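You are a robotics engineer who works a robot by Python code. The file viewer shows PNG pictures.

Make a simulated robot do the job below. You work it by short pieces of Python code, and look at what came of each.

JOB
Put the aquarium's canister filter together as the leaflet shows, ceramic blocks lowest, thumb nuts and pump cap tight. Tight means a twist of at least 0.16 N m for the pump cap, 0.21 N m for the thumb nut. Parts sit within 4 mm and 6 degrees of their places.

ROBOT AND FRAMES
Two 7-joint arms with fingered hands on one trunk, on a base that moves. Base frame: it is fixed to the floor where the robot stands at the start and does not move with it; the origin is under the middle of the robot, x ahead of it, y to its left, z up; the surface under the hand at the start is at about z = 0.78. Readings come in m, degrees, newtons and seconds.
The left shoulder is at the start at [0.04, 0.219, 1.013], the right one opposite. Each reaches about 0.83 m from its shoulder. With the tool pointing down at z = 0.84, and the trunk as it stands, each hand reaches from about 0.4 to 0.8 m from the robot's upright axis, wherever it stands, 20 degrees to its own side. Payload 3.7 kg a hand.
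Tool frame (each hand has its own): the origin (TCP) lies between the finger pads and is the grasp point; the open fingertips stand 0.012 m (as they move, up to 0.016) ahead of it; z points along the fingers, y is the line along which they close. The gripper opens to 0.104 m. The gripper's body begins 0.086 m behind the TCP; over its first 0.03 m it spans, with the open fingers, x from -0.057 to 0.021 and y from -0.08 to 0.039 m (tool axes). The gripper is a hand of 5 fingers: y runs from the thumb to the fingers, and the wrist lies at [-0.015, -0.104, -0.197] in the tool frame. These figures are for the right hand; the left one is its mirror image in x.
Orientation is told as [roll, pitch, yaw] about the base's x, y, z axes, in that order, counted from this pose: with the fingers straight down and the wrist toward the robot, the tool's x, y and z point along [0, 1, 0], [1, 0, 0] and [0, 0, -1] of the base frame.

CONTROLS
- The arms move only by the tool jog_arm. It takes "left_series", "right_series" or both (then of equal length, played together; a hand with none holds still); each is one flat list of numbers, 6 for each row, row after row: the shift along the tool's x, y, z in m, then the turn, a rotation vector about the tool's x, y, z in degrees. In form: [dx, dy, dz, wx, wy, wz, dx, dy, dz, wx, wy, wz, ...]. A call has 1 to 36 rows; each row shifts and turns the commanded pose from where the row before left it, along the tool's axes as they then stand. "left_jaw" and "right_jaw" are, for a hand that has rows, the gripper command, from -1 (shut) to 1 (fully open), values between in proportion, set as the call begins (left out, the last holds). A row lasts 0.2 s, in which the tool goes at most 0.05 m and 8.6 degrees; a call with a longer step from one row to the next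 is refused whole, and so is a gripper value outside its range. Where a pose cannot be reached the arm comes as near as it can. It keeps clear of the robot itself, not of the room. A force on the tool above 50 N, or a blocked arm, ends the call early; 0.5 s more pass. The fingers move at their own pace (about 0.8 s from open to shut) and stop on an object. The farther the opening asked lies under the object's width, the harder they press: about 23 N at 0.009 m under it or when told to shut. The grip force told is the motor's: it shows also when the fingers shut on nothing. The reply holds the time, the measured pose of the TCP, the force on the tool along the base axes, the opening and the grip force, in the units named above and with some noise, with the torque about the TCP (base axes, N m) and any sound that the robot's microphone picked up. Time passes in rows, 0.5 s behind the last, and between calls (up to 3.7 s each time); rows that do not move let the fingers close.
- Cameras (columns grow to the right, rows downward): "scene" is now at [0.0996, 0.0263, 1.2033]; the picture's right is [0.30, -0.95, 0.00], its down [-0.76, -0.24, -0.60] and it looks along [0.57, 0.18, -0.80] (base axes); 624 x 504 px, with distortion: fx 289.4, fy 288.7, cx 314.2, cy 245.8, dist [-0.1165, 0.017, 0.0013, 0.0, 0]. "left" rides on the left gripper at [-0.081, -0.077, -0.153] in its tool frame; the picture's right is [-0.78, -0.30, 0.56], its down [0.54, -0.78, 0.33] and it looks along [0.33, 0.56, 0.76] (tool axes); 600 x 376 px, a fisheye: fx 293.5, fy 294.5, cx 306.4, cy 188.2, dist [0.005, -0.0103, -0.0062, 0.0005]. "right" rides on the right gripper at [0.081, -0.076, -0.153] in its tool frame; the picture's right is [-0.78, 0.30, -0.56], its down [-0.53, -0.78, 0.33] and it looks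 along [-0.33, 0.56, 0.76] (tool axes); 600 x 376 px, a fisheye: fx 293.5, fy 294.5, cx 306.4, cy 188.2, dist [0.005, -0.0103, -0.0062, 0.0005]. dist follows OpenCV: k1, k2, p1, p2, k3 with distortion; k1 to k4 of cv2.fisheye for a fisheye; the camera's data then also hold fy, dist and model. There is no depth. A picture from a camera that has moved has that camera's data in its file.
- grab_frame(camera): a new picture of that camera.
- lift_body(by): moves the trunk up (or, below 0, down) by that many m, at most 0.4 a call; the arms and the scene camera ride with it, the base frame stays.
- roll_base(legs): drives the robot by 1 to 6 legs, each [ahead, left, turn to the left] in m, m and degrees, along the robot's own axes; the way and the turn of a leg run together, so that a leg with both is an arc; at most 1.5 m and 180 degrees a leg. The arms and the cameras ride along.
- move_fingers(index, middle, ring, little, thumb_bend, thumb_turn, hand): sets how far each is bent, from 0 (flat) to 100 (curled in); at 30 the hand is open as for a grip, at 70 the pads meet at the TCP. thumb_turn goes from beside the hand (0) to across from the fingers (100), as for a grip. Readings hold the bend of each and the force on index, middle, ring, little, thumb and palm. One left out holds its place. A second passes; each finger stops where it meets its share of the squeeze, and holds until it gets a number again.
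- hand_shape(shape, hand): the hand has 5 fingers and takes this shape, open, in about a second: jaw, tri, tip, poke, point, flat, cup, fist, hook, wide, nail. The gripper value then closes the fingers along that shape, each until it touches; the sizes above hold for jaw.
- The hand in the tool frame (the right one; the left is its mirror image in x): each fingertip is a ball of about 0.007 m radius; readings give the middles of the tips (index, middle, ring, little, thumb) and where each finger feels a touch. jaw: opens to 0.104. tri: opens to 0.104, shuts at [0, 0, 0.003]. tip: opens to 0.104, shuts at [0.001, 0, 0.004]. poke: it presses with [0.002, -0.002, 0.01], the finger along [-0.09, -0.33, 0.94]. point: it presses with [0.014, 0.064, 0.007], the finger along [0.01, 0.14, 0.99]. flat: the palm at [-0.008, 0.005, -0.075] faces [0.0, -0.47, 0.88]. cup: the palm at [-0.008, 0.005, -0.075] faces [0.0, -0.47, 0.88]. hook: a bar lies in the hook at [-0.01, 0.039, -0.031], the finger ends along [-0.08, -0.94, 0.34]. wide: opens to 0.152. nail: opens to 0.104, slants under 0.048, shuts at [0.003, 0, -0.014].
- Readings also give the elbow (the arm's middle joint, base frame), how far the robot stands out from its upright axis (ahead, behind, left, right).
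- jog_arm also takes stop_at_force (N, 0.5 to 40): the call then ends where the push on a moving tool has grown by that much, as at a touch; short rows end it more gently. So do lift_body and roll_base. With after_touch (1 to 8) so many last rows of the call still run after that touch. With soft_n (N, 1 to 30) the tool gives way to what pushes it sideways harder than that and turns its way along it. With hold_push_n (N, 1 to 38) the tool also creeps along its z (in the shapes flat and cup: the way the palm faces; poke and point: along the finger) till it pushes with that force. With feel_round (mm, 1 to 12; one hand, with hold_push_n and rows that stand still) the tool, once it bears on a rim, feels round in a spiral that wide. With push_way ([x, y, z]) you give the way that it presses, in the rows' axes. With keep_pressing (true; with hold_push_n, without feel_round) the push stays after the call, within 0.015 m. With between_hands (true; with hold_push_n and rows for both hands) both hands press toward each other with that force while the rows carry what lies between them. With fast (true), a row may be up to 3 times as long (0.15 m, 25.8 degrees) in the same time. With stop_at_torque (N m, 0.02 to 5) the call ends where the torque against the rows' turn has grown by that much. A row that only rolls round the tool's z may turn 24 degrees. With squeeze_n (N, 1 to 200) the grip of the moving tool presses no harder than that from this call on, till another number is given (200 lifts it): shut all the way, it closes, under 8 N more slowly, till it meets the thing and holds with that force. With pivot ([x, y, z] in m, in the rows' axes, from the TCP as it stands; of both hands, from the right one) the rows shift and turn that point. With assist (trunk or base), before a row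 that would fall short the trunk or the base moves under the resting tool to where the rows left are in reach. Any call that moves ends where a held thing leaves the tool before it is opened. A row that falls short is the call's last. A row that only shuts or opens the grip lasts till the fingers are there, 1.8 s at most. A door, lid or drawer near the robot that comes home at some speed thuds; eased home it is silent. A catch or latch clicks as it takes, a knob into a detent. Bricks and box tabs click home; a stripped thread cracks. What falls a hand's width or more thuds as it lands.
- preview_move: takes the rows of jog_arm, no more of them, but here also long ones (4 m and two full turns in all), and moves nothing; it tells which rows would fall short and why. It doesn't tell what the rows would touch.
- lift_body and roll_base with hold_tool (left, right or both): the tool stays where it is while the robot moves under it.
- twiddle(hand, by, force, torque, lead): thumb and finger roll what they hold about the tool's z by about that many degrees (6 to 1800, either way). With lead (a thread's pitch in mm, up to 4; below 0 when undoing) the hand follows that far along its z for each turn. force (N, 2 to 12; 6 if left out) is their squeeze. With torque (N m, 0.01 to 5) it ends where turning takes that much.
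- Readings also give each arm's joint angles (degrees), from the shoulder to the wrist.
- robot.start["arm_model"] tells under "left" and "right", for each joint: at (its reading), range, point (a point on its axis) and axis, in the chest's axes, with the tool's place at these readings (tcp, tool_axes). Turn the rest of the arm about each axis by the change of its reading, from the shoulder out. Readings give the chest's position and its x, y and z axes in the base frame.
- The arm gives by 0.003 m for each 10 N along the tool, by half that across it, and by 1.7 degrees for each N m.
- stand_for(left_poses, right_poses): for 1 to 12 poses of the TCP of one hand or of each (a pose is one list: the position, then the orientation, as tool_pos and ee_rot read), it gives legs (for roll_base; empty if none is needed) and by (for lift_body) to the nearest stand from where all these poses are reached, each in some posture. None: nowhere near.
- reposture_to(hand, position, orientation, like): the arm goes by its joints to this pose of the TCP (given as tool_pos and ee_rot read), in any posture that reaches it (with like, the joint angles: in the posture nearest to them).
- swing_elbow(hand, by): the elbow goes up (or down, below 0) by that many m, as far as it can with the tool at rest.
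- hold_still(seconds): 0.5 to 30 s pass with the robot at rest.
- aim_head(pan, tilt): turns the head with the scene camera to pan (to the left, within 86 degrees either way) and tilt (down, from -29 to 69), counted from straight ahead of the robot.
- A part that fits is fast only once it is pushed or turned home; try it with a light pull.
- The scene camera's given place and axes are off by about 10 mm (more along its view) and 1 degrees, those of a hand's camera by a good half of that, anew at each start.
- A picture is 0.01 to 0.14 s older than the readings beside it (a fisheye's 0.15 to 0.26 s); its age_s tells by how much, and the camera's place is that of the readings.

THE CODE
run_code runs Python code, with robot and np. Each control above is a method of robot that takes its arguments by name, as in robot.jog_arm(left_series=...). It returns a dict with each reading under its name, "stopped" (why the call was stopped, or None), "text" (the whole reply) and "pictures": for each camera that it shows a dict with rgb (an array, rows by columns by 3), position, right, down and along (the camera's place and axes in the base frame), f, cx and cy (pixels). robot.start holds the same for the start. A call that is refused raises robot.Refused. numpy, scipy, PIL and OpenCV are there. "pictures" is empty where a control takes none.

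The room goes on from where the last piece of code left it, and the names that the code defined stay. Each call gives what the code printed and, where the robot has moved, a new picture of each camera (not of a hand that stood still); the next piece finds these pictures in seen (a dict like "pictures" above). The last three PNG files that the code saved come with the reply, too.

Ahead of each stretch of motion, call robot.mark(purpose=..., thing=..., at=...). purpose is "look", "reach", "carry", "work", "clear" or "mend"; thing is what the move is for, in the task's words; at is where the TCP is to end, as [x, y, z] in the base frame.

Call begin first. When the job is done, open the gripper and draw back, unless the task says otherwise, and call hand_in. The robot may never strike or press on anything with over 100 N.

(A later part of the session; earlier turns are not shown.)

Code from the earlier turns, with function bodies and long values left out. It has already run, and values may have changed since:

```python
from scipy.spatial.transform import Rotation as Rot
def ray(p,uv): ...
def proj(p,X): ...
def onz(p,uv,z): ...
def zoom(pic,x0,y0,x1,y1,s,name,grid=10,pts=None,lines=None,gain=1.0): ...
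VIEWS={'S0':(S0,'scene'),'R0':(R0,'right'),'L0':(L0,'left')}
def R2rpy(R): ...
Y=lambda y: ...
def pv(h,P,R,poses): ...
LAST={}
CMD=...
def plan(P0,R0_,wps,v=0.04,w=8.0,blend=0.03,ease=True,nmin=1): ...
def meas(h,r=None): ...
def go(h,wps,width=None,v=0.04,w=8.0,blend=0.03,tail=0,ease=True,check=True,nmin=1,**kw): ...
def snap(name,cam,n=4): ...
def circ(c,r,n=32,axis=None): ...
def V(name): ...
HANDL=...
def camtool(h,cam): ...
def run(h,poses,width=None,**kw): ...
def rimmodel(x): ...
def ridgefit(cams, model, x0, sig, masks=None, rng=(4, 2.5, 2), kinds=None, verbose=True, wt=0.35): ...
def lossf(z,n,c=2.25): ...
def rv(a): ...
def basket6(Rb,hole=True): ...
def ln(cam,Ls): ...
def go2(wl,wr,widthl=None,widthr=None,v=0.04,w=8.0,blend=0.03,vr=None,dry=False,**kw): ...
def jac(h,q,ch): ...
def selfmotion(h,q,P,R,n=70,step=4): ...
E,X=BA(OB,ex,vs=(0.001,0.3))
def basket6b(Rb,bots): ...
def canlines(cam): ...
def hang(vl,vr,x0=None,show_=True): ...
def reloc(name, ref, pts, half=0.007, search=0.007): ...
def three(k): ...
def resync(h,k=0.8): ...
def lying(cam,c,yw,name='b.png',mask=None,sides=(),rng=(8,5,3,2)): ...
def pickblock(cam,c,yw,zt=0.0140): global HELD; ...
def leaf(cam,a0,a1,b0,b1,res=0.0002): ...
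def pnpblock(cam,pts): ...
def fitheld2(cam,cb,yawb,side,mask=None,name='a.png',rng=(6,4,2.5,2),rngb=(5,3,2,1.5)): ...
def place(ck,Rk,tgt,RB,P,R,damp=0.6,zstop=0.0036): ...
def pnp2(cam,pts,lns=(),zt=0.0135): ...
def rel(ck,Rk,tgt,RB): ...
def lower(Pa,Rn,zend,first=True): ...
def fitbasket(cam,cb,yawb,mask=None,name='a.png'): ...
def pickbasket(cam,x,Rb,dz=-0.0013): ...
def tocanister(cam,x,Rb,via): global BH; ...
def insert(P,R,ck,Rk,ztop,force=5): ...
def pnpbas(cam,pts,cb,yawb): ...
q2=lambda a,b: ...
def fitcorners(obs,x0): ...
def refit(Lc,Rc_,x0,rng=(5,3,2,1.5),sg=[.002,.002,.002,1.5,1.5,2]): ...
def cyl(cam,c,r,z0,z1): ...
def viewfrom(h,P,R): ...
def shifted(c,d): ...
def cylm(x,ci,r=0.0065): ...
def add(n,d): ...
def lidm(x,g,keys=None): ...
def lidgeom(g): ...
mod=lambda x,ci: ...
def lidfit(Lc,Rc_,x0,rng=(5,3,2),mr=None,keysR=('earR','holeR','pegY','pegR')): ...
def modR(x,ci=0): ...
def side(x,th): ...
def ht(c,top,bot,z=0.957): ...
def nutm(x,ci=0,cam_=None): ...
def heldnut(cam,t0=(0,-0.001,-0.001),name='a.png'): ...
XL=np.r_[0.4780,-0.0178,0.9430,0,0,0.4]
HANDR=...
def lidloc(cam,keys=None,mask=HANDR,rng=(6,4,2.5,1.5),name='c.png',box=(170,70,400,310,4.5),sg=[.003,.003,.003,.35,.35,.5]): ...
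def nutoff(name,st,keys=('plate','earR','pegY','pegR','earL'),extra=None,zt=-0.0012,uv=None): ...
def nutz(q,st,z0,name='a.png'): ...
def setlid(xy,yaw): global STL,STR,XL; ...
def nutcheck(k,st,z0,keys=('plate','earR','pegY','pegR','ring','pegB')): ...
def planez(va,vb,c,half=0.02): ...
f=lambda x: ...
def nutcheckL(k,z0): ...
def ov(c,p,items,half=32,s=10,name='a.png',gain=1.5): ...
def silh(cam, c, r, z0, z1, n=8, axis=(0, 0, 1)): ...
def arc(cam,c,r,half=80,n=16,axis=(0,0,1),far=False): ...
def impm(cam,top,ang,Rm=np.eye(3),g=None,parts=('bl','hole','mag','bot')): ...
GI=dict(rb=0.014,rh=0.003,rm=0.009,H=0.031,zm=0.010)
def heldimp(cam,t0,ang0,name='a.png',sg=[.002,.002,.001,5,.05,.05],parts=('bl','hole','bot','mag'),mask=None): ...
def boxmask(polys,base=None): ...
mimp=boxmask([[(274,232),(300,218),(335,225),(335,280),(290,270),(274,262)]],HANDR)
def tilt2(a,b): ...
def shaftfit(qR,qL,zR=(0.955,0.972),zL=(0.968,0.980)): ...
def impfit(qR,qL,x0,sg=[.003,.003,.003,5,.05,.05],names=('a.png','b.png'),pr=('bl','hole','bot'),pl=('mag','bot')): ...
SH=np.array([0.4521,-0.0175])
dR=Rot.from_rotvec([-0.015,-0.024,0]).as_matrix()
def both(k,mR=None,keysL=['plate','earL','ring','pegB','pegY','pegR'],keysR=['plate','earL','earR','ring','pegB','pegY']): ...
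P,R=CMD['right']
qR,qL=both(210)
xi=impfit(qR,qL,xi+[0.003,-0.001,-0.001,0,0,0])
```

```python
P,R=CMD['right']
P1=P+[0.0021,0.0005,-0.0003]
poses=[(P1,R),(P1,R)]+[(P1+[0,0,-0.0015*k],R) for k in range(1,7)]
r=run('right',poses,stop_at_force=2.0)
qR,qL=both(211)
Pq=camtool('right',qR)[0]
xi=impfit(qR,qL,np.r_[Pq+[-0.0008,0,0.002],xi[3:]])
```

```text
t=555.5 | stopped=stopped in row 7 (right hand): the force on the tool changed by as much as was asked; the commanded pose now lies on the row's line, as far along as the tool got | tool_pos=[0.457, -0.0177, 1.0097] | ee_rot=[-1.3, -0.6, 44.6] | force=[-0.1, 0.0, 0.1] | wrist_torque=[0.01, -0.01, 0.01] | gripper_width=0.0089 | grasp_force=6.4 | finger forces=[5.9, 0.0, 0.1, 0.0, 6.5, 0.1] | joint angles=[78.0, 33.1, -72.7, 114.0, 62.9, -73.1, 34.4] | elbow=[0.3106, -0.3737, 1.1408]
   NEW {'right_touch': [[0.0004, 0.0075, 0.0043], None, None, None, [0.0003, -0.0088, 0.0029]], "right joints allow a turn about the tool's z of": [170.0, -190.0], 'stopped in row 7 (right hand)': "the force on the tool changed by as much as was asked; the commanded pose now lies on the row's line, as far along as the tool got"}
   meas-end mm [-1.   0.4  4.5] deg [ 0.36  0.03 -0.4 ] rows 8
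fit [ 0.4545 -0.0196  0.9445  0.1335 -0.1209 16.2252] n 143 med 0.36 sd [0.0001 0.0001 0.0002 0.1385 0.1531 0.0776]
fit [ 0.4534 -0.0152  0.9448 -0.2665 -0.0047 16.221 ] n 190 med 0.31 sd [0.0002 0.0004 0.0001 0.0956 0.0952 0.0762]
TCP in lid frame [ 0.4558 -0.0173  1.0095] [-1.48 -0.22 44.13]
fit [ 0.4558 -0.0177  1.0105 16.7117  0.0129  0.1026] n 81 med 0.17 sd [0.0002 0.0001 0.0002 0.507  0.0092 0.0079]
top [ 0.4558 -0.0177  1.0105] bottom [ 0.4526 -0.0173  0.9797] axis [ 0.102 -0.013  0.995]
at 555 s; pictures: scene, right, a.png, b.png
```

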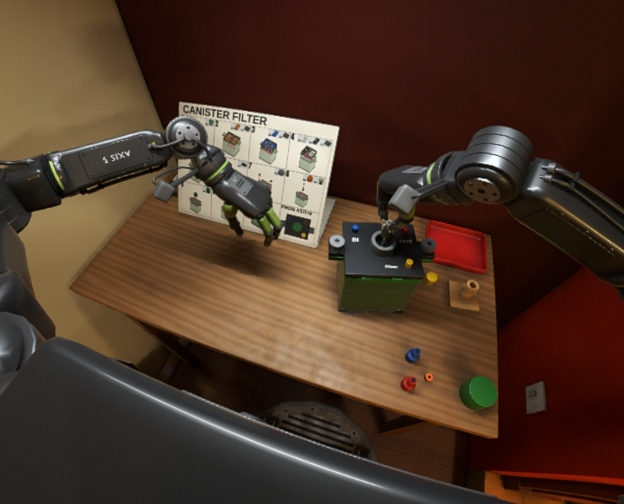

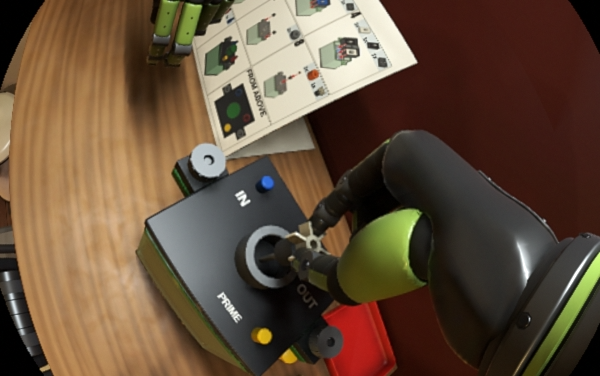

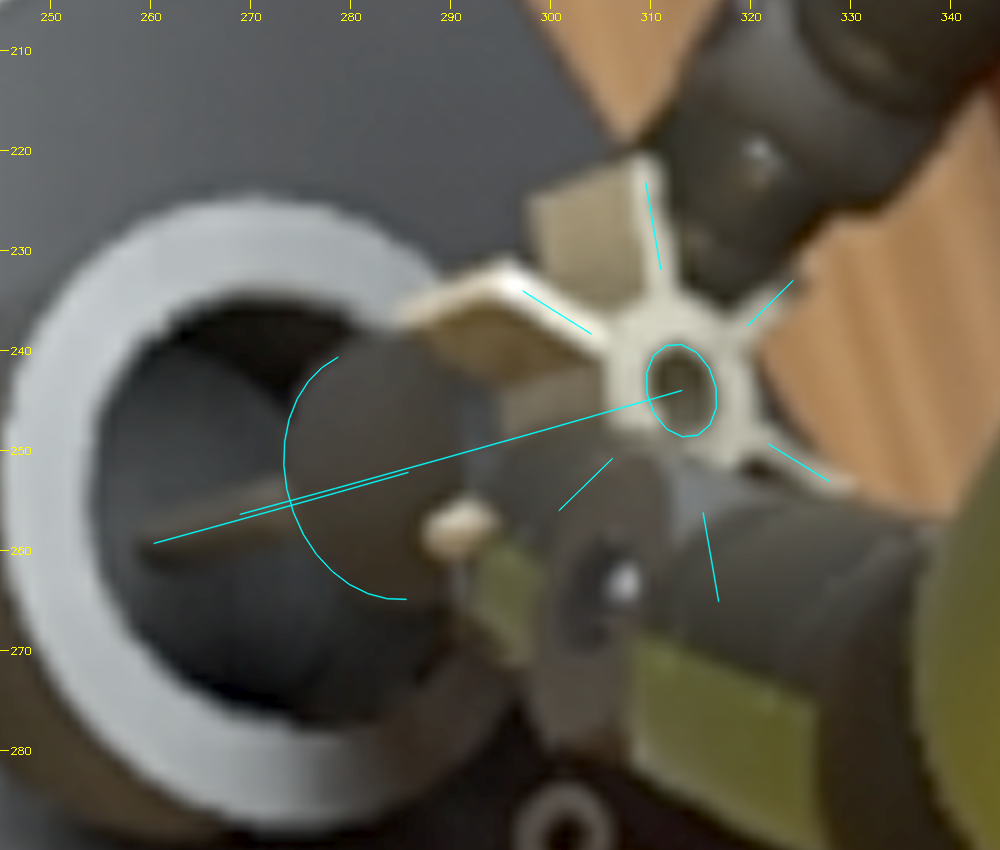

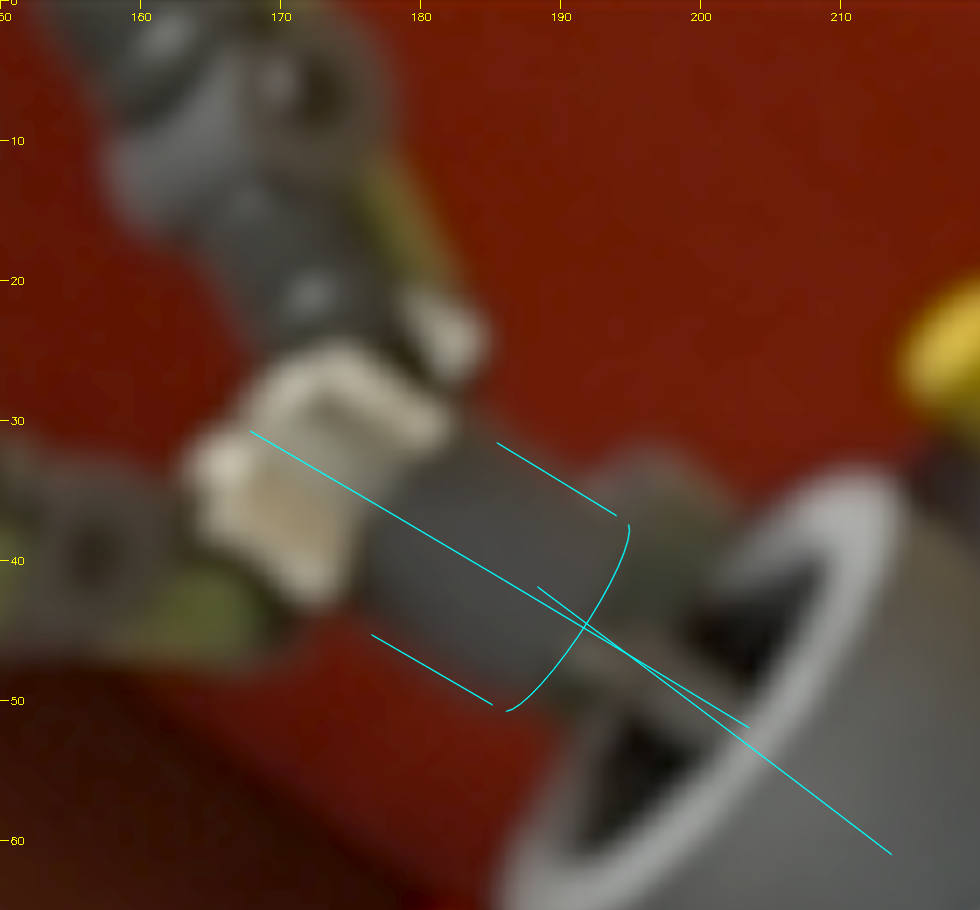

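```python
P0,R=P1,R
CMD['right']=(np.array([P1[0],P1[1],1.0097]),R)
P=CMD['right'][0]
r=run('right',[(P+[-0.0015,0,0],R),(P+[-0.0028,0.0001,-0.0005],R),(P+[-0.0028,0.0001,-0.0015],R),(P+[-0.0028,0.0001,-0.003],R)],stop_at_force=2.5)
qR,qL=both(212)
Pq=camtool('right',qR)[0]
xi=impfit(qR,qL,np.r_[Pq+[-0.0004,0,0.0015],xi[3],0,0.04])
```

```text
t=556.6 | stopped=None | tool_pos=[0.4535, -0.0201, 1.0063] | ee_rot=[-1.4, -0.4, 44.5] | force=[0.5, 0.0, -0.3] | wrist_torque=[-0.03, -0.05, 0.0] | gripper_width=0.0089 | grasp_force=5.8 | finger forces=[6.6, 0.1, 0.0, 0.1, 5.5, 0.1] | joint angles=[77.5, 33.4, -72.9, 114.9, 62.2, -73.1, 35.0] | elbow=[0.3102, -0.3795, 1.1388]
   NEW {'right_touch': [[0.0012, 0.0085, 0.0043], None, None, None, [-0.0002, -0.0089, 0.0021]], "right joints allow a turn about the tool's z of": [170.0, -190.0]}
   meas-end mm [-1.7 -2.1 -0.4] deg [ 0.15  0.1  -0.5 ] rows 4
fit [ 0.4539 -0.0195  0.9425  0.2817 -0.1012 16.3311] n 138 med 0.35 sd [0.0001 0.0001 0.0002 0.1407 0.1486 0.0811]
fit [ 0.4536 -0.0153  0.9442 -0.1929 -0.0347 16.203 ] n 189 med 0.39 sd [0.0002 0.0005 0.0002 0.1023 0.0966 0.0831]
TCP in lid frame [ 0.4527 -0.0169  1.0078] [-1.69 -0.31 44.09]
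fit [ 0.4524 -0.0171  1.0091 17.0122  0.0023  0.0328] n 76 med 0.21 sd [0.0002 0.0001 0.0003 0.5027 0.0063 0.0084]
top [ 0.4524 -0.0171  1.0091] bottom [ 0.4514 -0.0171  0.9781] axis [ 0.033 -0.002  0.999]
at 557 s; pictures: scene, right, a.png, b.png
```

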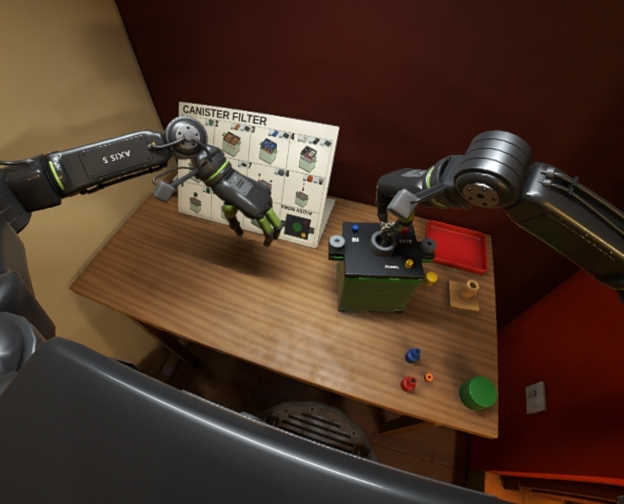

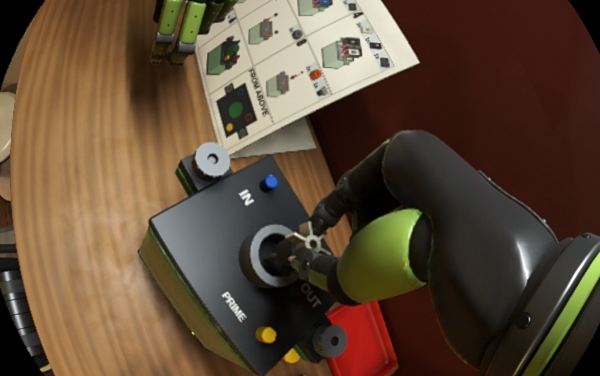

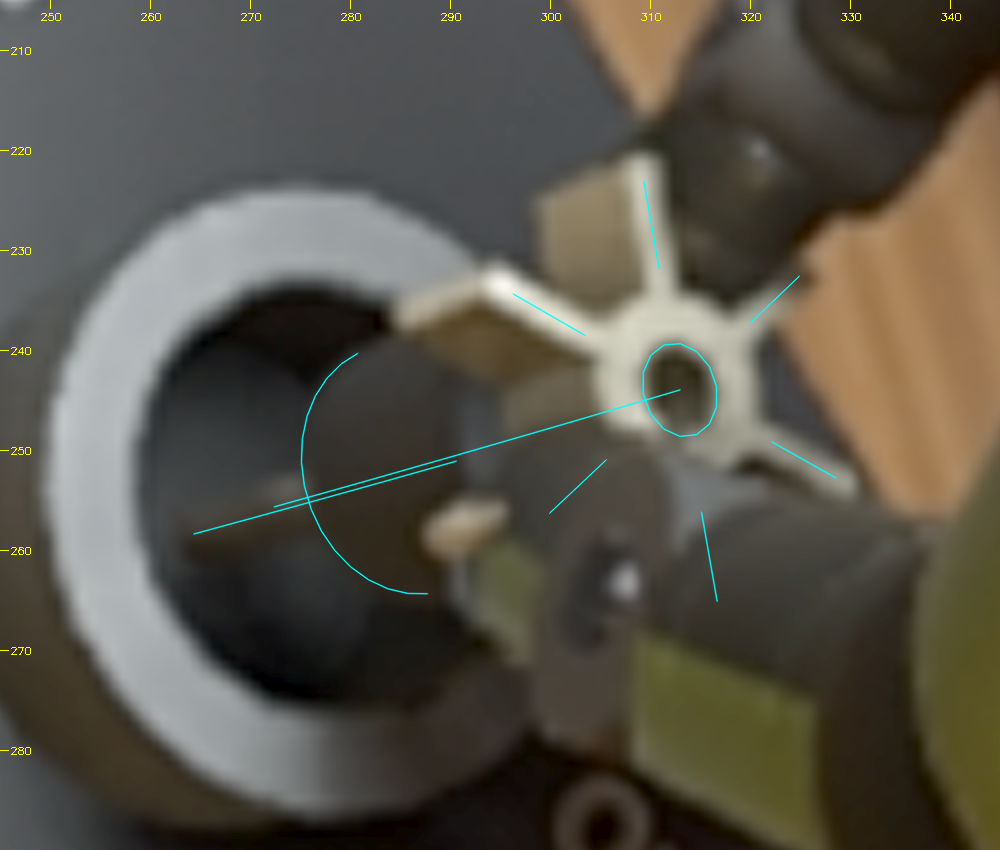

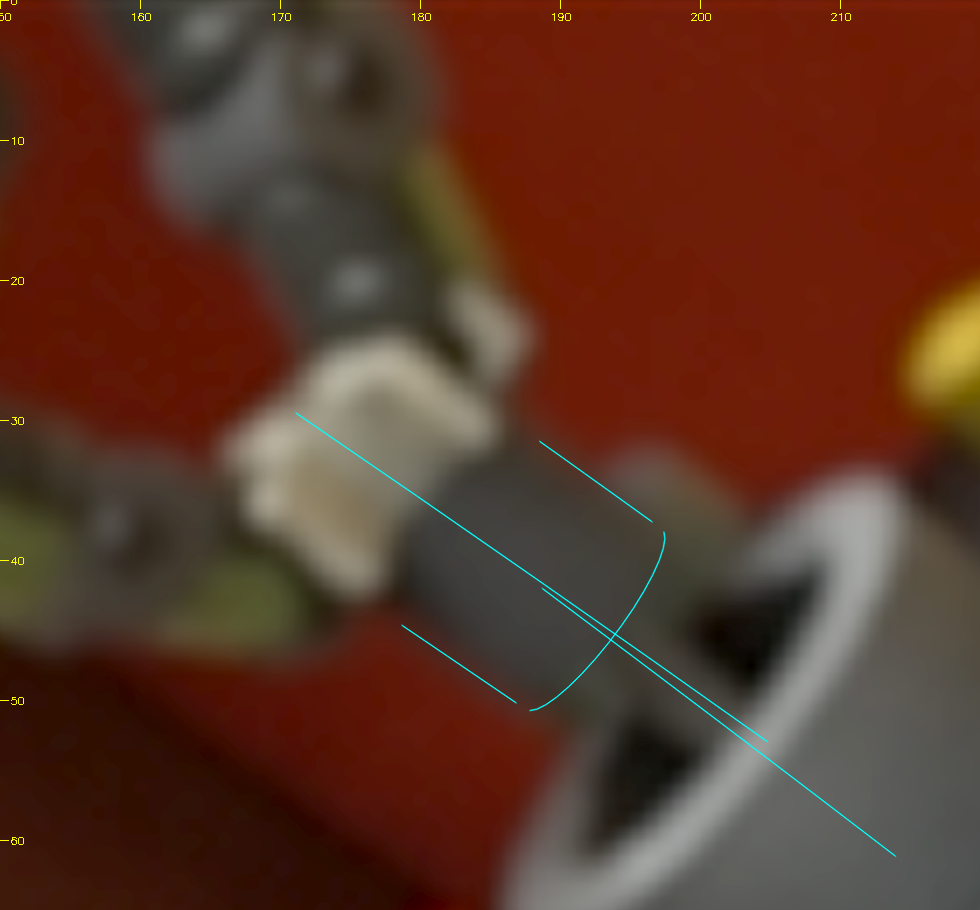

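```python
P,R=CMD['right']
robot.mark(purpose='carry',thing='impeller',at=[0.4523,-0.0177,0.98])
r=go('right',[(np.array([P[0],P[1],0.979]),R)],v=0.004,stop_at_force=3.0)
qR,qL=both(213)
Pq=camtool('right',qR)[0]
zoom(qR,245,195,365,300,8,'a.png',10,gain=1.5)
zoom(qL,160,10,240,85,12,'b.png',10,gain=1.5,lines=ln(qL,impm(qL,Pq+[0,0,0.0015],17,parts=('bl','mag','bot'))))
```

```text
t=558.9 | stopped=None | tool_pos=[0.455, -0.0169, 0.9781] | ee_rot=[-1.4, -0.4, 44.3] | force=[1.6, -0.8, -0.8] | wrist_torque=[0.0, -0.05, -0.03] | gripper_width=0.0069 | grasp_force=3.4 | finger forces=[4.6, 0.1, 0.0, 0.0, 4.0, 0.1] | joint angles=[74.3, 33.5, -74.6, 114.8, 58.4, -70.9, 35.3] | elbow=[0.3052, -0.3774, 1.1231]
   NEW {'right_touch': [[0.0011, 0.008, 0.0045], None, None, None, [0.0005, -0.0099, 0.0022]], "right joints allow a turn about the tool's z of": [140.0, -190.0]}
   meas-cmd mm [-0.2  1.1 -0.9] deg [ 0.15  0.1  -0.7 ] rows 9
fit [ 0.4533 -0.0179  0.9426  0.0011  0.3188 16.0858] n 114 med 0.32 sd [0.0001 0.0001 0.0001 0.1222 0.1323 0.0769]
fit [ 0.4532 -0.015   0.9442 -0.0438 -0.0532 16.185 ] n 186 med 0.42 sd [0.0002 0.0005 0.0002 0.106  0.1025 0.0783]
TCP in lid frame [ 0.4524 -0.0172  0.9785] [-1.57 -0.72 44.29]
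at 559 s; pictures: scene, right, a.png, b.png
```

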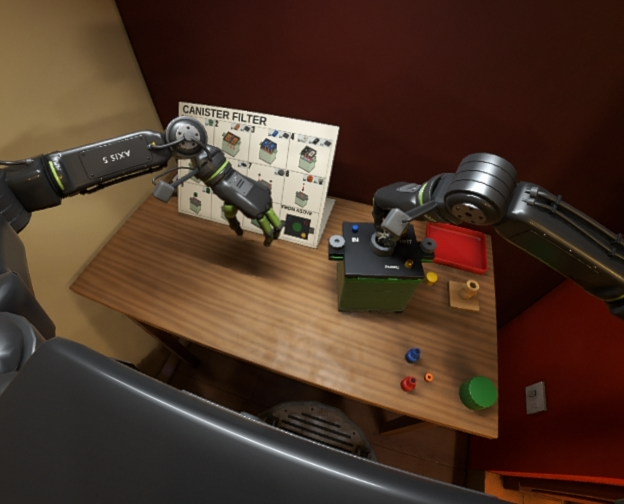

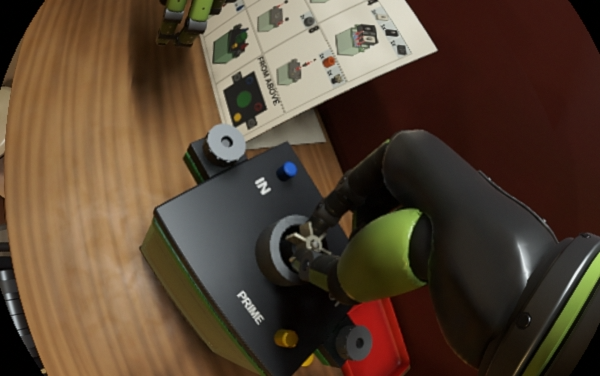

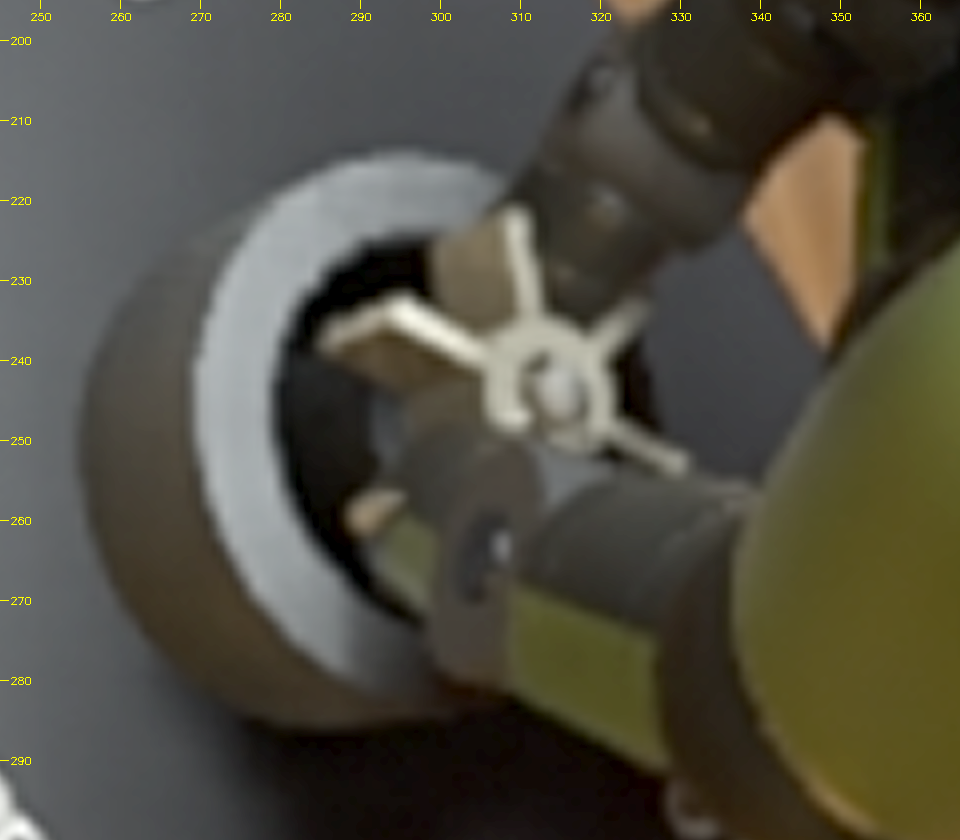

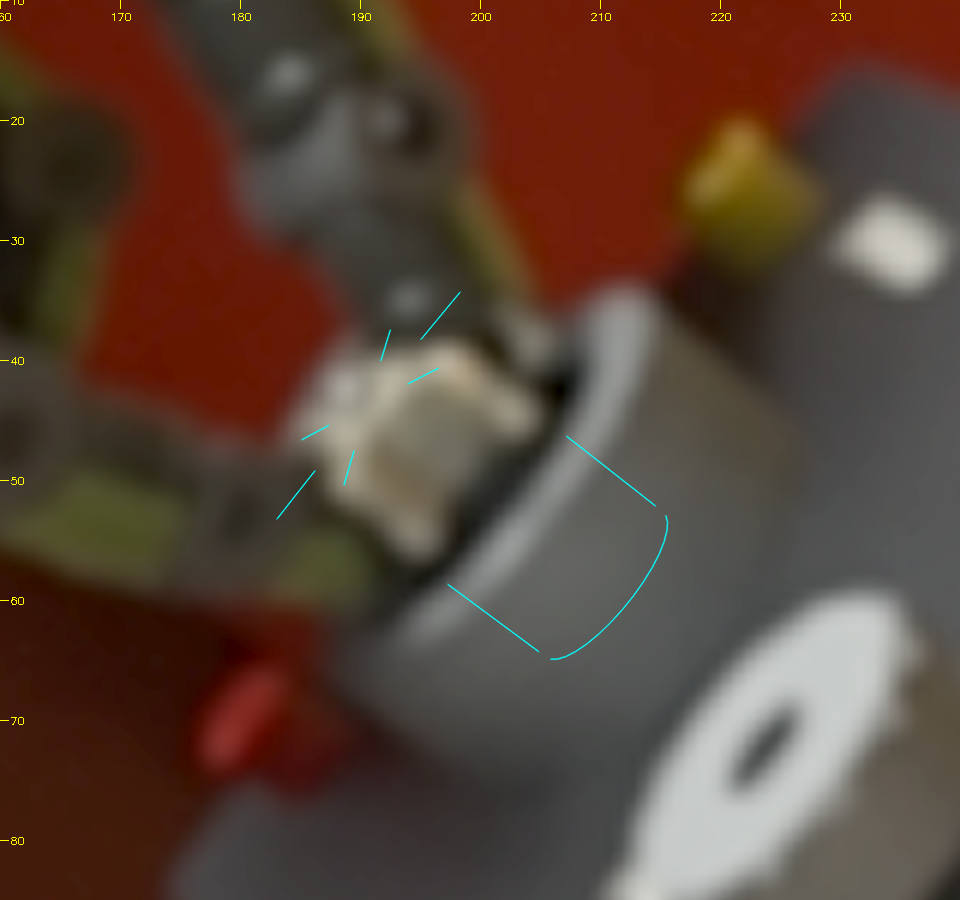

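```python
robot.mark(purpose='clear',thing='impeller',at=[0.4523,-0.0177,1.01])
P,R=CMD['right']
r=run('right',[(P,R),(P+[0,0,0.001],R),(P+[0,0,0.005],R),(P+[0,0,0.014],R),(P+[0,0,0.024],R),(P+[0,0,0.03],R)],width=0.036)
qR,qL=both(214)
def seated(qR,qL,z0=0.974,ang=17):
    x=ridgefit([qR,qL],lambda x,ci:impm((qR,qL)[ci],[XL[0],XL[1],x[0]],x[1],parts=('bl',)) if ci==0 else [(circ([XL[0],XL[1],0.9],0.001,4),0)],[z0,ang],[.003,10],[HANDR,None],rng=(4,2.5,1.5)); return x
x=seated(qR,qL)
zoom(qR,230,200,350,305,8,'a.png',10,gain=1.5,lines=ln(qR,impm(qR,[XL[0],XL[1],x[0]],x[1],parts=('bl',))))
zoom(qL,160,10,240,85,12,'b.png',10,gain=1.5,lines=ln(qL,impm(qL,[XL[0],XL[1],x[0]],x[1],parts=('bl',))))
```

```text
t=561.3 | stopped=None | tool_pos=[0.4564, -0.0164, 1.0094] | ee_rot=[-1.4, -0.4, 44.3] | force=[-0.6, 0.0, 0.8] | wrist_torque=[0.0, 0.0, -0.01] | gripper_width=0.0373 | grasp_force=0.1 | finger forces=[0.1, 0.1, 0.0, 0.0, 0.0, 0.0] | joint angles=[77.3, 32.9, -72.4, 114.6, 62.2, -73.5, 34.9] | elbow=[0.314, -0.3728, 1.1368]
   NEW {"right joints allow a turn about the tool's z of": [170.0, -190.0]}
   meas-end mm [1.2 1.6 0.4] deg [ 0.15  0.1  -0.7 ] rows 6
fit [ 0.4532 -0.018   0.9466  0.2577 -0.1785 16.2681] n 133 med 0.37 sd [0.0001 0.0001 0.0002 0.1285 0.1559 0.08  ]
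fit [ 0.4532 -0.0141  0.9443  0.1701 -0.0282 16.1704] n 190 med 0.35 sd [0.0002 0.0005 0.0002 0.1155 0.0946 0.0827]
TCP in lid frame [ 0.4528 -0.0158  1.0043] [-1.47 -0.23 44.09]
fit [ 0.9743 10.7078] n 17 med 0.16 sd [0.0003 0.5167]
at 561 s; pictures: scene, right, a.png, b.png
```

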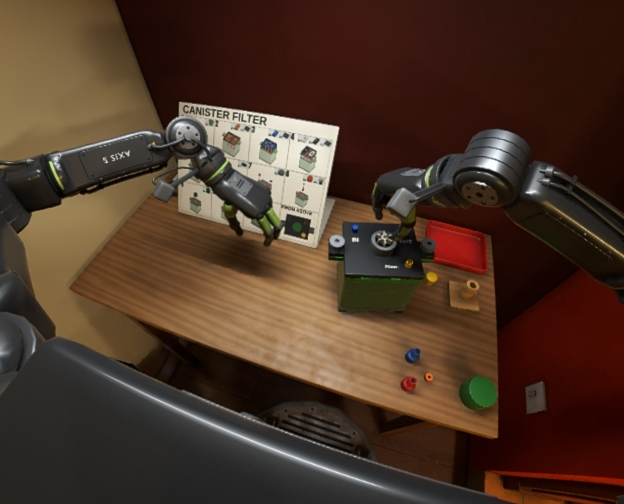

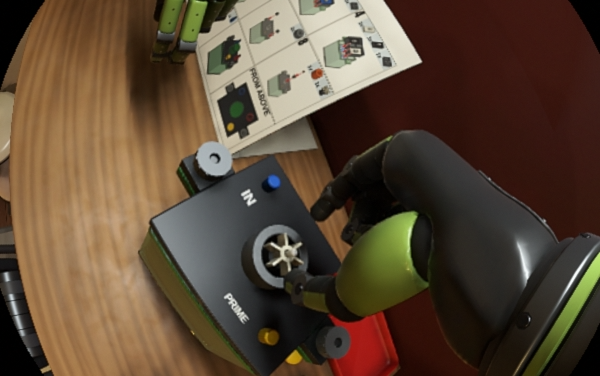

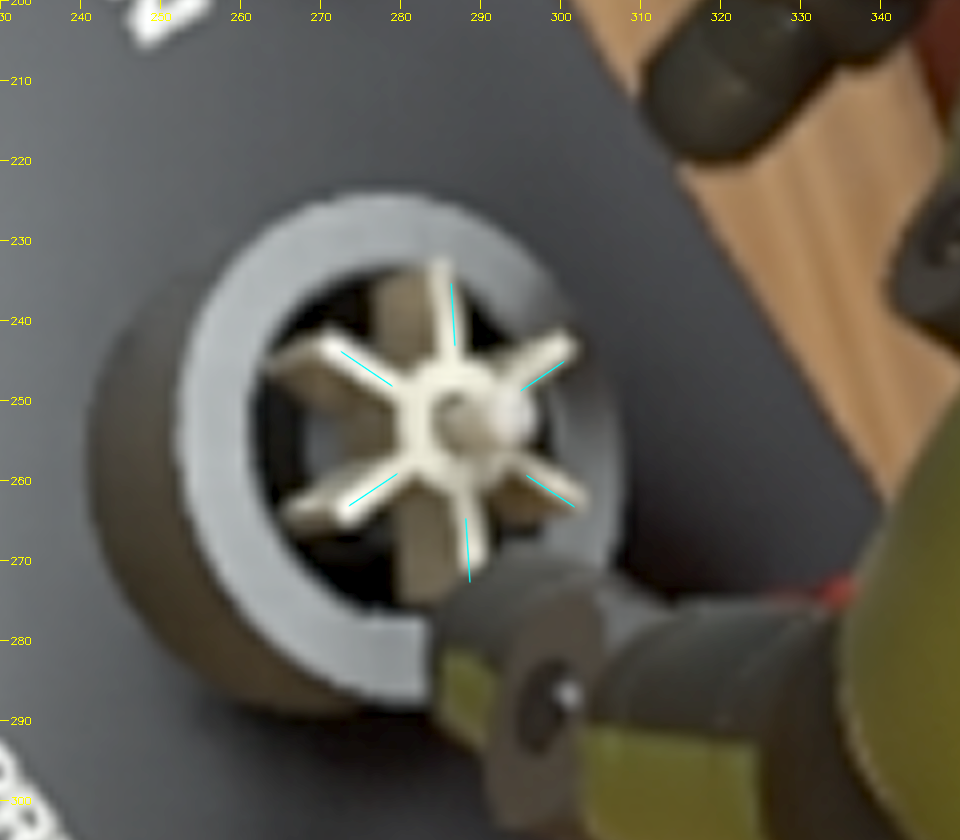

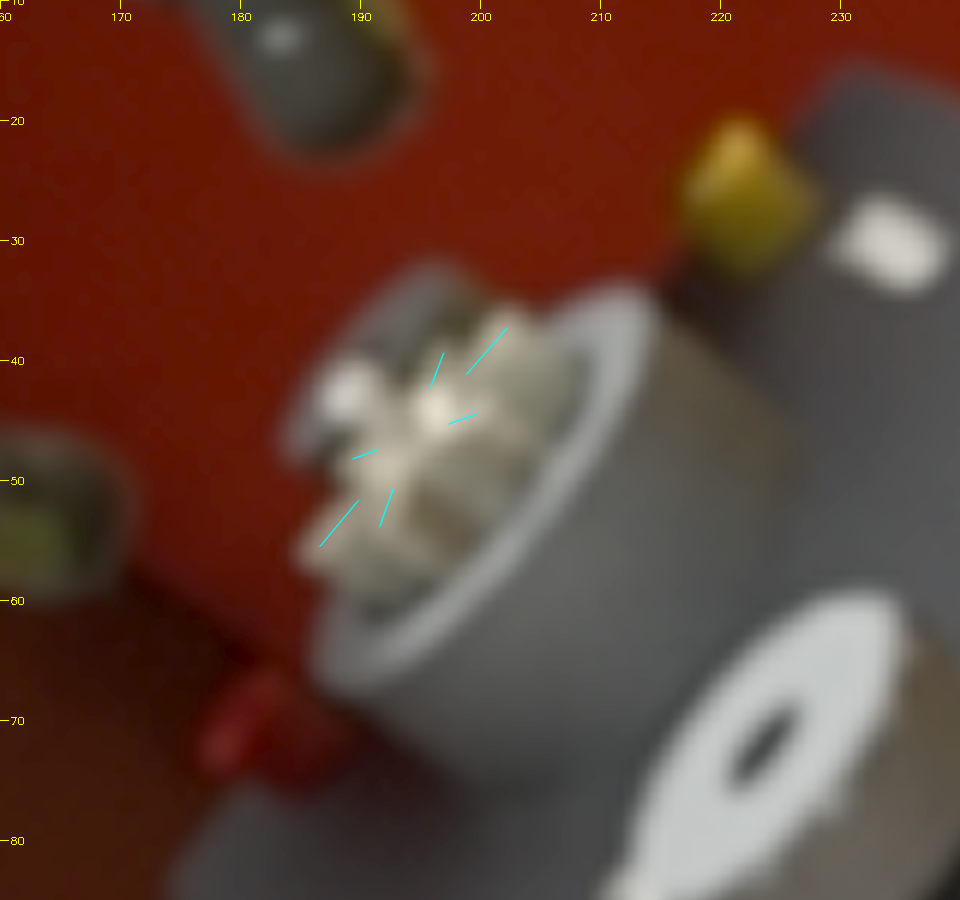

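```python
c=V('R204')
for n,u,z in [('bush',(225.7,367.7),0.791),('red',(216.5,312.8),0.825)]:
    print(n,onz(c,u,z).round(4))
c=V('R79')
print(onz(c,(68.7,181.3),0.791).round(4),onz(c,(119.5,73.3),0.825).round(4))
P,R=CMD['right']
B=np.array([0.2872,-0.179,0.7915])
for yaw in [-10,0,10,20,30,45,60,75]:
    poses=plan(P,R,[(np.array([0.33,-0.15,1.0]),Y((yaw+45)/2)),(B+[0,0,0.1],Y(yaw)),(B,Y(yaw))],v=0.03)
    print(yaw,pv('right',P,R,poses)[:300])
zoom(VIEWS['L214'][0],90,0,240,110,7,'a.png',10,gain=1.6)
zoom(VIEWS['R214'][0],280,120,450,320,5,'b.png',10,gain=2.0)
```

```text
bush [ 0.2874 -0.1794  0.791 ]
red [ 0.2624 -0.1392  0.825 ]
[ 0.2873 -0.1778  0.791 ] [ 0.3196 -0.1386  0.825 ]
-10 right hand would fall short: row 6, 7, 8, 9, 10, 11 (row 6: joint 4 at its end (1 is at the shoulder); short by 0.012 m and 2.0 degrees; another posture of the arm reaches the last pose; with assist the robot looks for a place from which the rows are in reach)
0 right hand would fall short: row 6, 7, 8, 9, 10, 11 (row 6: joint 4 at its end (1 is at the shoulder); short by 0.009 m and 1.0 degrees; another posture of the arm reaches the last pose; with assist the robot looks for a place from which the rows are in reach)
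10 right hand would fall short: row 6, 7, 8, 9, 10, 11 (row 6: joint 4 at its end (1 is at the shoulder); short by 0.005 m and 0.0 degrees; another posture of the arm reaches the last pose; with assist the robot looks for a place from which the rows are in reach)
20 right hand would fall short: row 7, 8, 9, 10, 11 (row 7: joint 4 at its end (1 is at the shoulder); short by 0.028 m and 2.0 degrees; another posture of the arm reaches the last pose; with assist the robot looks for a place from which the rows are in reach)
30 right hand would fall short: row 7, 8, 9, 10, 11 (row 7: joint 4 at its end (1 is at the shoulder); short by 0.02 m and 1.0 degrees; another posture of the arm reaches the last pose; with assist the robot looks for a place from which the rows are in reach)
45 right hand would fall short: row 7, 8, 9, 10 (row 7: joint 4 at its end (1 is at the shoulder); short by 0.006 m and 0.0 degrees; another posture of the arm reaches the last pose; with assist the robot looks for a place from which the rows are in reach)
60 every row is in reach
75 every row is in reach
at 561 s; pictures: scene, a.png, b.png
```

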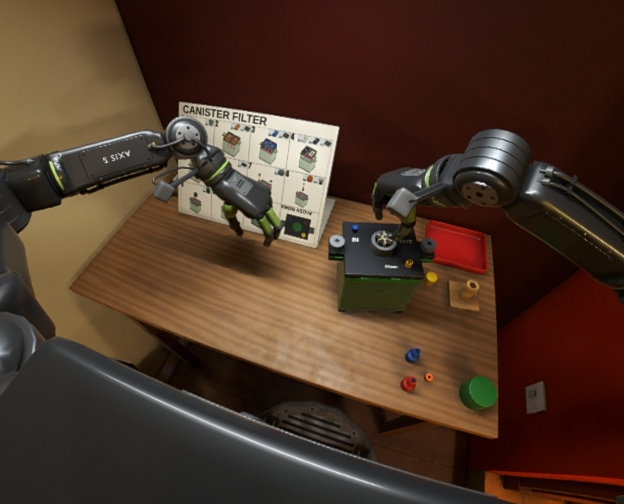

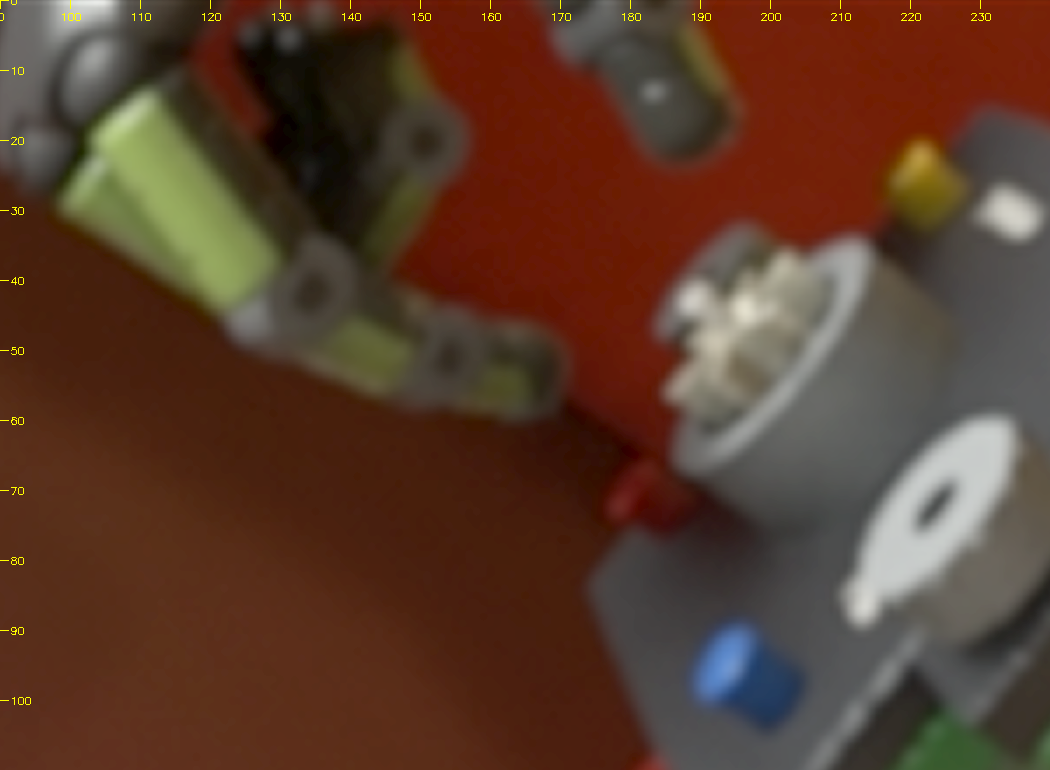

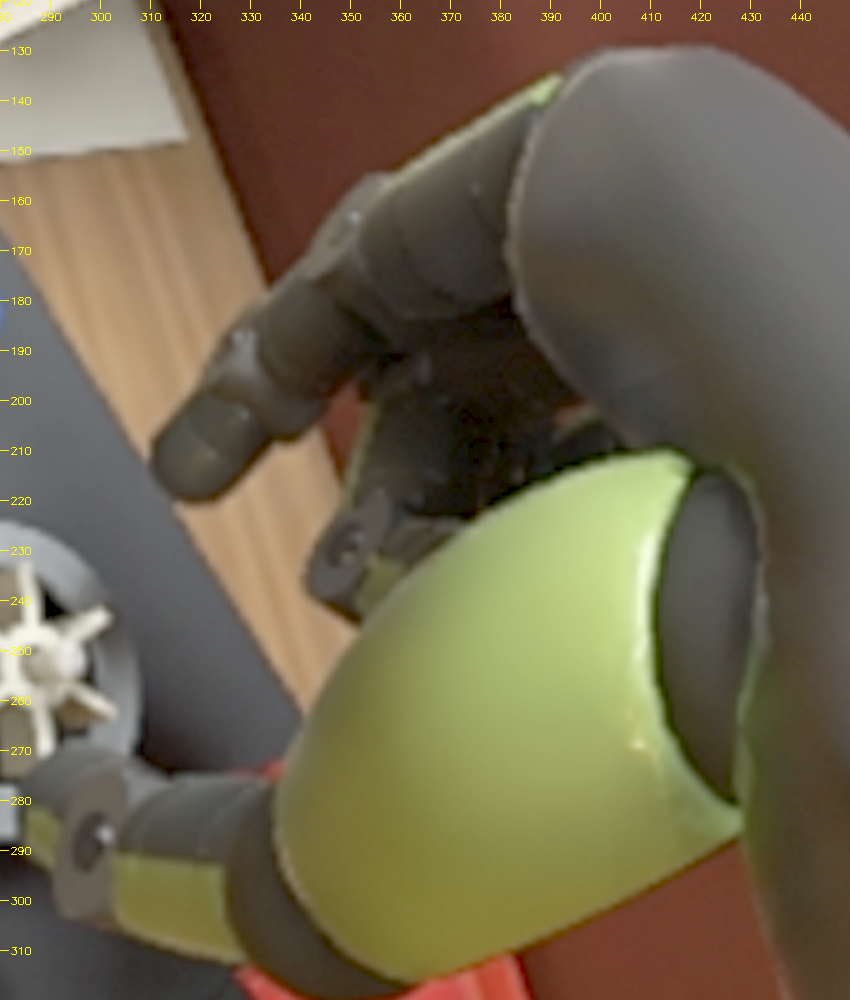

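```python
Pq,Rq=camtool('right',qR)
Pm,Rm=meas('right')
def tri2(cams,us):
    A=np.zeros((3,3));b=np.zeros(3); 
    for c,u in zip(cams,us):
        d=np.array(ray(c,u)).reshape(-1)[-3:]; d/=np.linalg.norm(d); M=np.eye(3)-np.outer(d,d); A+=M; b+=M@c['position']
    p=np.linalg.solve(A,b); return p,[ (proj(c,np.array([p]))[0]-u).round(1) for c,u in zip(cams,us)]
for n,ul,ur in [('idx tip',(163,53),(318.5,212)),('idx DIP',(154,51),(329,189)),('idx PIP',(134.5,41.5),(350,164)),('mid DIP',(150.5,20),(350,229)),('thumb tip',(187,14),(296,282))]:
    p,e=tri2([qL,qR],[ul,ur]); print(n,(Rq.T@(p-Pq)).round(4),e)
print(LAST['right_fingertips'])
```

```text
idx tip [0.0006 0.0259 0.0029] [array([ 1. , -0.3]), array([ 1.5, -0.8])]
idx DIP [ 0.0073  0.0342 -0.0104] [array([-1.1,  0.2]), array([-1.5,  0.9])]
idx PIP [ 0.0123  0.0394 -0.035 ] [array([-1.2,  0.2]), array([-1.7,  1.1])]
mid DIP [-0.0028  0.0039 -0.0312] [array([-0.5,  0.1]), array([-0.8,  0.5])]
thumb tip [ 0.0017 -0.0271 -0.0001] [array([ 0.2, -0.1]), array([ 0.3, -0.2])]
[[0.0006, 0.0261, 0.0037], [-0.0092, -0.0044, -0.0467], [-0.0254, -0.0073, -0.0541], [-0.0356, -0.0088, -0.0617], [0.0006, -0.0258, 0.0034]]
at 561 s; pictures: none, as the robot has not moved
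```

```python
def leanR(yaw,a): return Y(yaw)@Rot.from_rotvec([0,-a,0],degrees=True).as_matrix()
Rb=leanR(76,10); print('wrist offset',Rb@np.array([-0.015,-0.104,-0.197]),'ring pip',Rb@np.array([-0.028,0.028,-0.04]))
X['bush']=np.array([0.2874,-0.179,0.791]); X['red']=np.array([0.2624,-0.139,0.825]); X['blue']=np.array([0.3196,-0.139,0.825])
HJ={'itip':([0.0006,0.021,0.0037],.007),'iDIP':([0.001,0.030,-0.0095],.008),'iPIP':([0.004,0.037,-0.034],.009),'mPIP':([-0.012,0.029,-0.036],.009),'mDIP':([-0.010,0.004,-0.031],.008),'rPIP':([-0.028,0.028,-0.04],.009),'rDIP':([-0.026,0.003,-0.037],.008),'lPIP':([-0.043,0.022,-0.05],.008),'imid':([0.003,0.034,-0.022],.008)}
def clear(P,R,obs):
    out={}
    for n,(c,rr,zt) in obs.items():
        best=(9,'')
        for k,(p,r_) in HJ.items():
            w=P+R@np.array(p); dh=max(0,np.linalg.norm(w[:2]-c[:2])-rr); dz=max(0,w[2]-zt); best=min(best,(round((np.hypot(dh,dz)-r_)*1000,1),k))
        out[n]=best
    return out
obs={'red':(X['red'],0.0075,0.825),'blue':(X['blue'],0.0075,0.825)}
B=np.array([0.2874,-0.179,0.7915]); P,R=CMD['right']
for yaw,a in [(76,0),(72,0),(76,10),(80,10),(76,15),(80,15)]:
    Rb=leanR(yaw,a)
    poses=plan(P,R,[(np.array([0.35,-0.13,1.0]),Y(68)),(B+[0,0,0.1],Rb),(B,Rb)],v=0.03)
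    print(yaw,a,clear(B,Rb,obs),pv('right',P,R,poses)[:200])
```

```text
wrist offset [-0.044  -0.0962  0.1966] ring pip [0.0268 0.0222 0.0443]
76 0 {'red': (9, ''), 'blue': (np.float64(3.8), 'mPIP')} every row is in reach
72 0 {'red': (9, ''), 'blue': (np.float64(3.7), 'mPIP')} every row is in reach
76 10 {'red': (np.float64(8.0), 'iPIP'), 'blue': (np.float64(6.5), 'rPIP')} every row is in reach
80 10 {'red': (np.float64(5.3), 'iPIP'), 'blue': (np.float64(5.7), 'rPIP')} every row is in reach
76 15 {'red': (np.float64(5.2), 'iPIP'), 'blue': (np.float64(8.1), 'rPIP')} right hand would fall short: row 10 (row 10: joint 4 at its end (1 is at the shoulder); short by 0.015 m and 2.0 degrees; another posture of the arm reaches the last pose; with assist the robot looks 
80 15 {'red': (np.float64(2.5), 'iPIP'), 'blue': (np.float64(7.8), 'rPIP')} every row is in reach
at 561 s; pictures: scene
```

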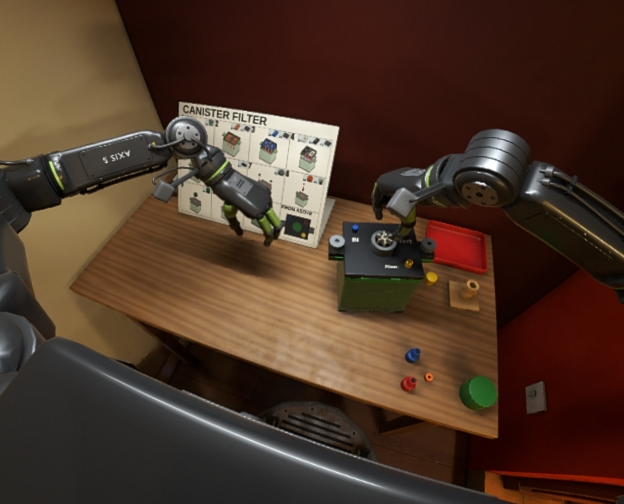

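```python
Rb=leanR(75,10)
robot.mark(purpose='reach',thing='orange bush',at=[0.2874,-0.179,0.7915])
r=go('right',[(np.array([0.345,-0.135,1.0]),Y(68)),(B+[0.004,-0.002,0.11],Rb),(B+[0,-0.001,0.022],Rb)],width=0.027,v=0.028,blend=0.05,tail=1)
print(r['right_fingertips'])
cR=snap('R215','right',6)
GB=dict(r=0.0075,h=0.011,rh=0.0028)
def bushm(cam,top,a=(0,0,1),parts=('top','hole','bot')):
    a=np.array(a,float); top=np.array(top); L=[]
    if 'top' in parts: L.append((circ(top,GB['r'],24,axis=a),0))
    if 'hole' in parts: L.append((circ(top,GB['rh'],12,axis=a),0))
    if 'bot' in parts: L.append((arc(cam,top-a*GB['h'],GB['r'],axis=a,half=70,n=12),0))
    if 'side' in parts: L+=[(l,0) for l in silh(cam,top-a*GB['h'],GB['r'],0.001,GB['h']-0.001,6,a)]
    return L
x=ridgefit(cR,lambda x,ci:bushm(cR,x),X['bush'],[.003,.003,.001],None,rng=(5,3,1.5))
P,R=camtool('right',cR); print('bush-TCP',(x-P).round(4))
zoom(cR,220,130,400,320,5.5,'a.png',10,gain=1.5,lines=ln(cR,bushm(cR,x)))
```

```text
t=564.9 | stopped=None | tool_pos=[0.2845, -0.178, 0.8123] | ee_rot=[-9.5, -0.1, 74.6] | force=[-1.1, 0.3, 0.1] | wrist_torque=[0.02, -0.01, 0.0] | gripper_width=0.0288 | grasp_force=0.2 | finger forces=[0.0, 0.0, 0.0, 0.0, 0.0, 0.1] | joint angles=[42.2, 74.0, -84.1, 134.3, 46.7, -33.6, -8.8] | elbow=[0.1145, -0.5186, 1.1146]
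   NEW {"right joints allow a turn about the tool's z of": [160.0, -240.0]}
   meas-cmd mm [-2.9  2.  -1.2] deg [ 0.23  0.46 -0.4 ] rows 16
[[0.0, 0.0208, 0.0041], [-0.0092, -0.0044, -0.0467], [-0.0254, -0.0073, -0.0541], [-0.0356, -0.0088, -0.0617], [0.0003, -0.0217, 0.0023]]
fit [ 0.2877 -0.1786  0.7891] n 49 med 0.29 sd [0.0006 0.0002 0.0008]
bush-TCP [ 0.0031 -0.0001 -0.0222]
at 565 s; pictures: scene, right, a.png
```

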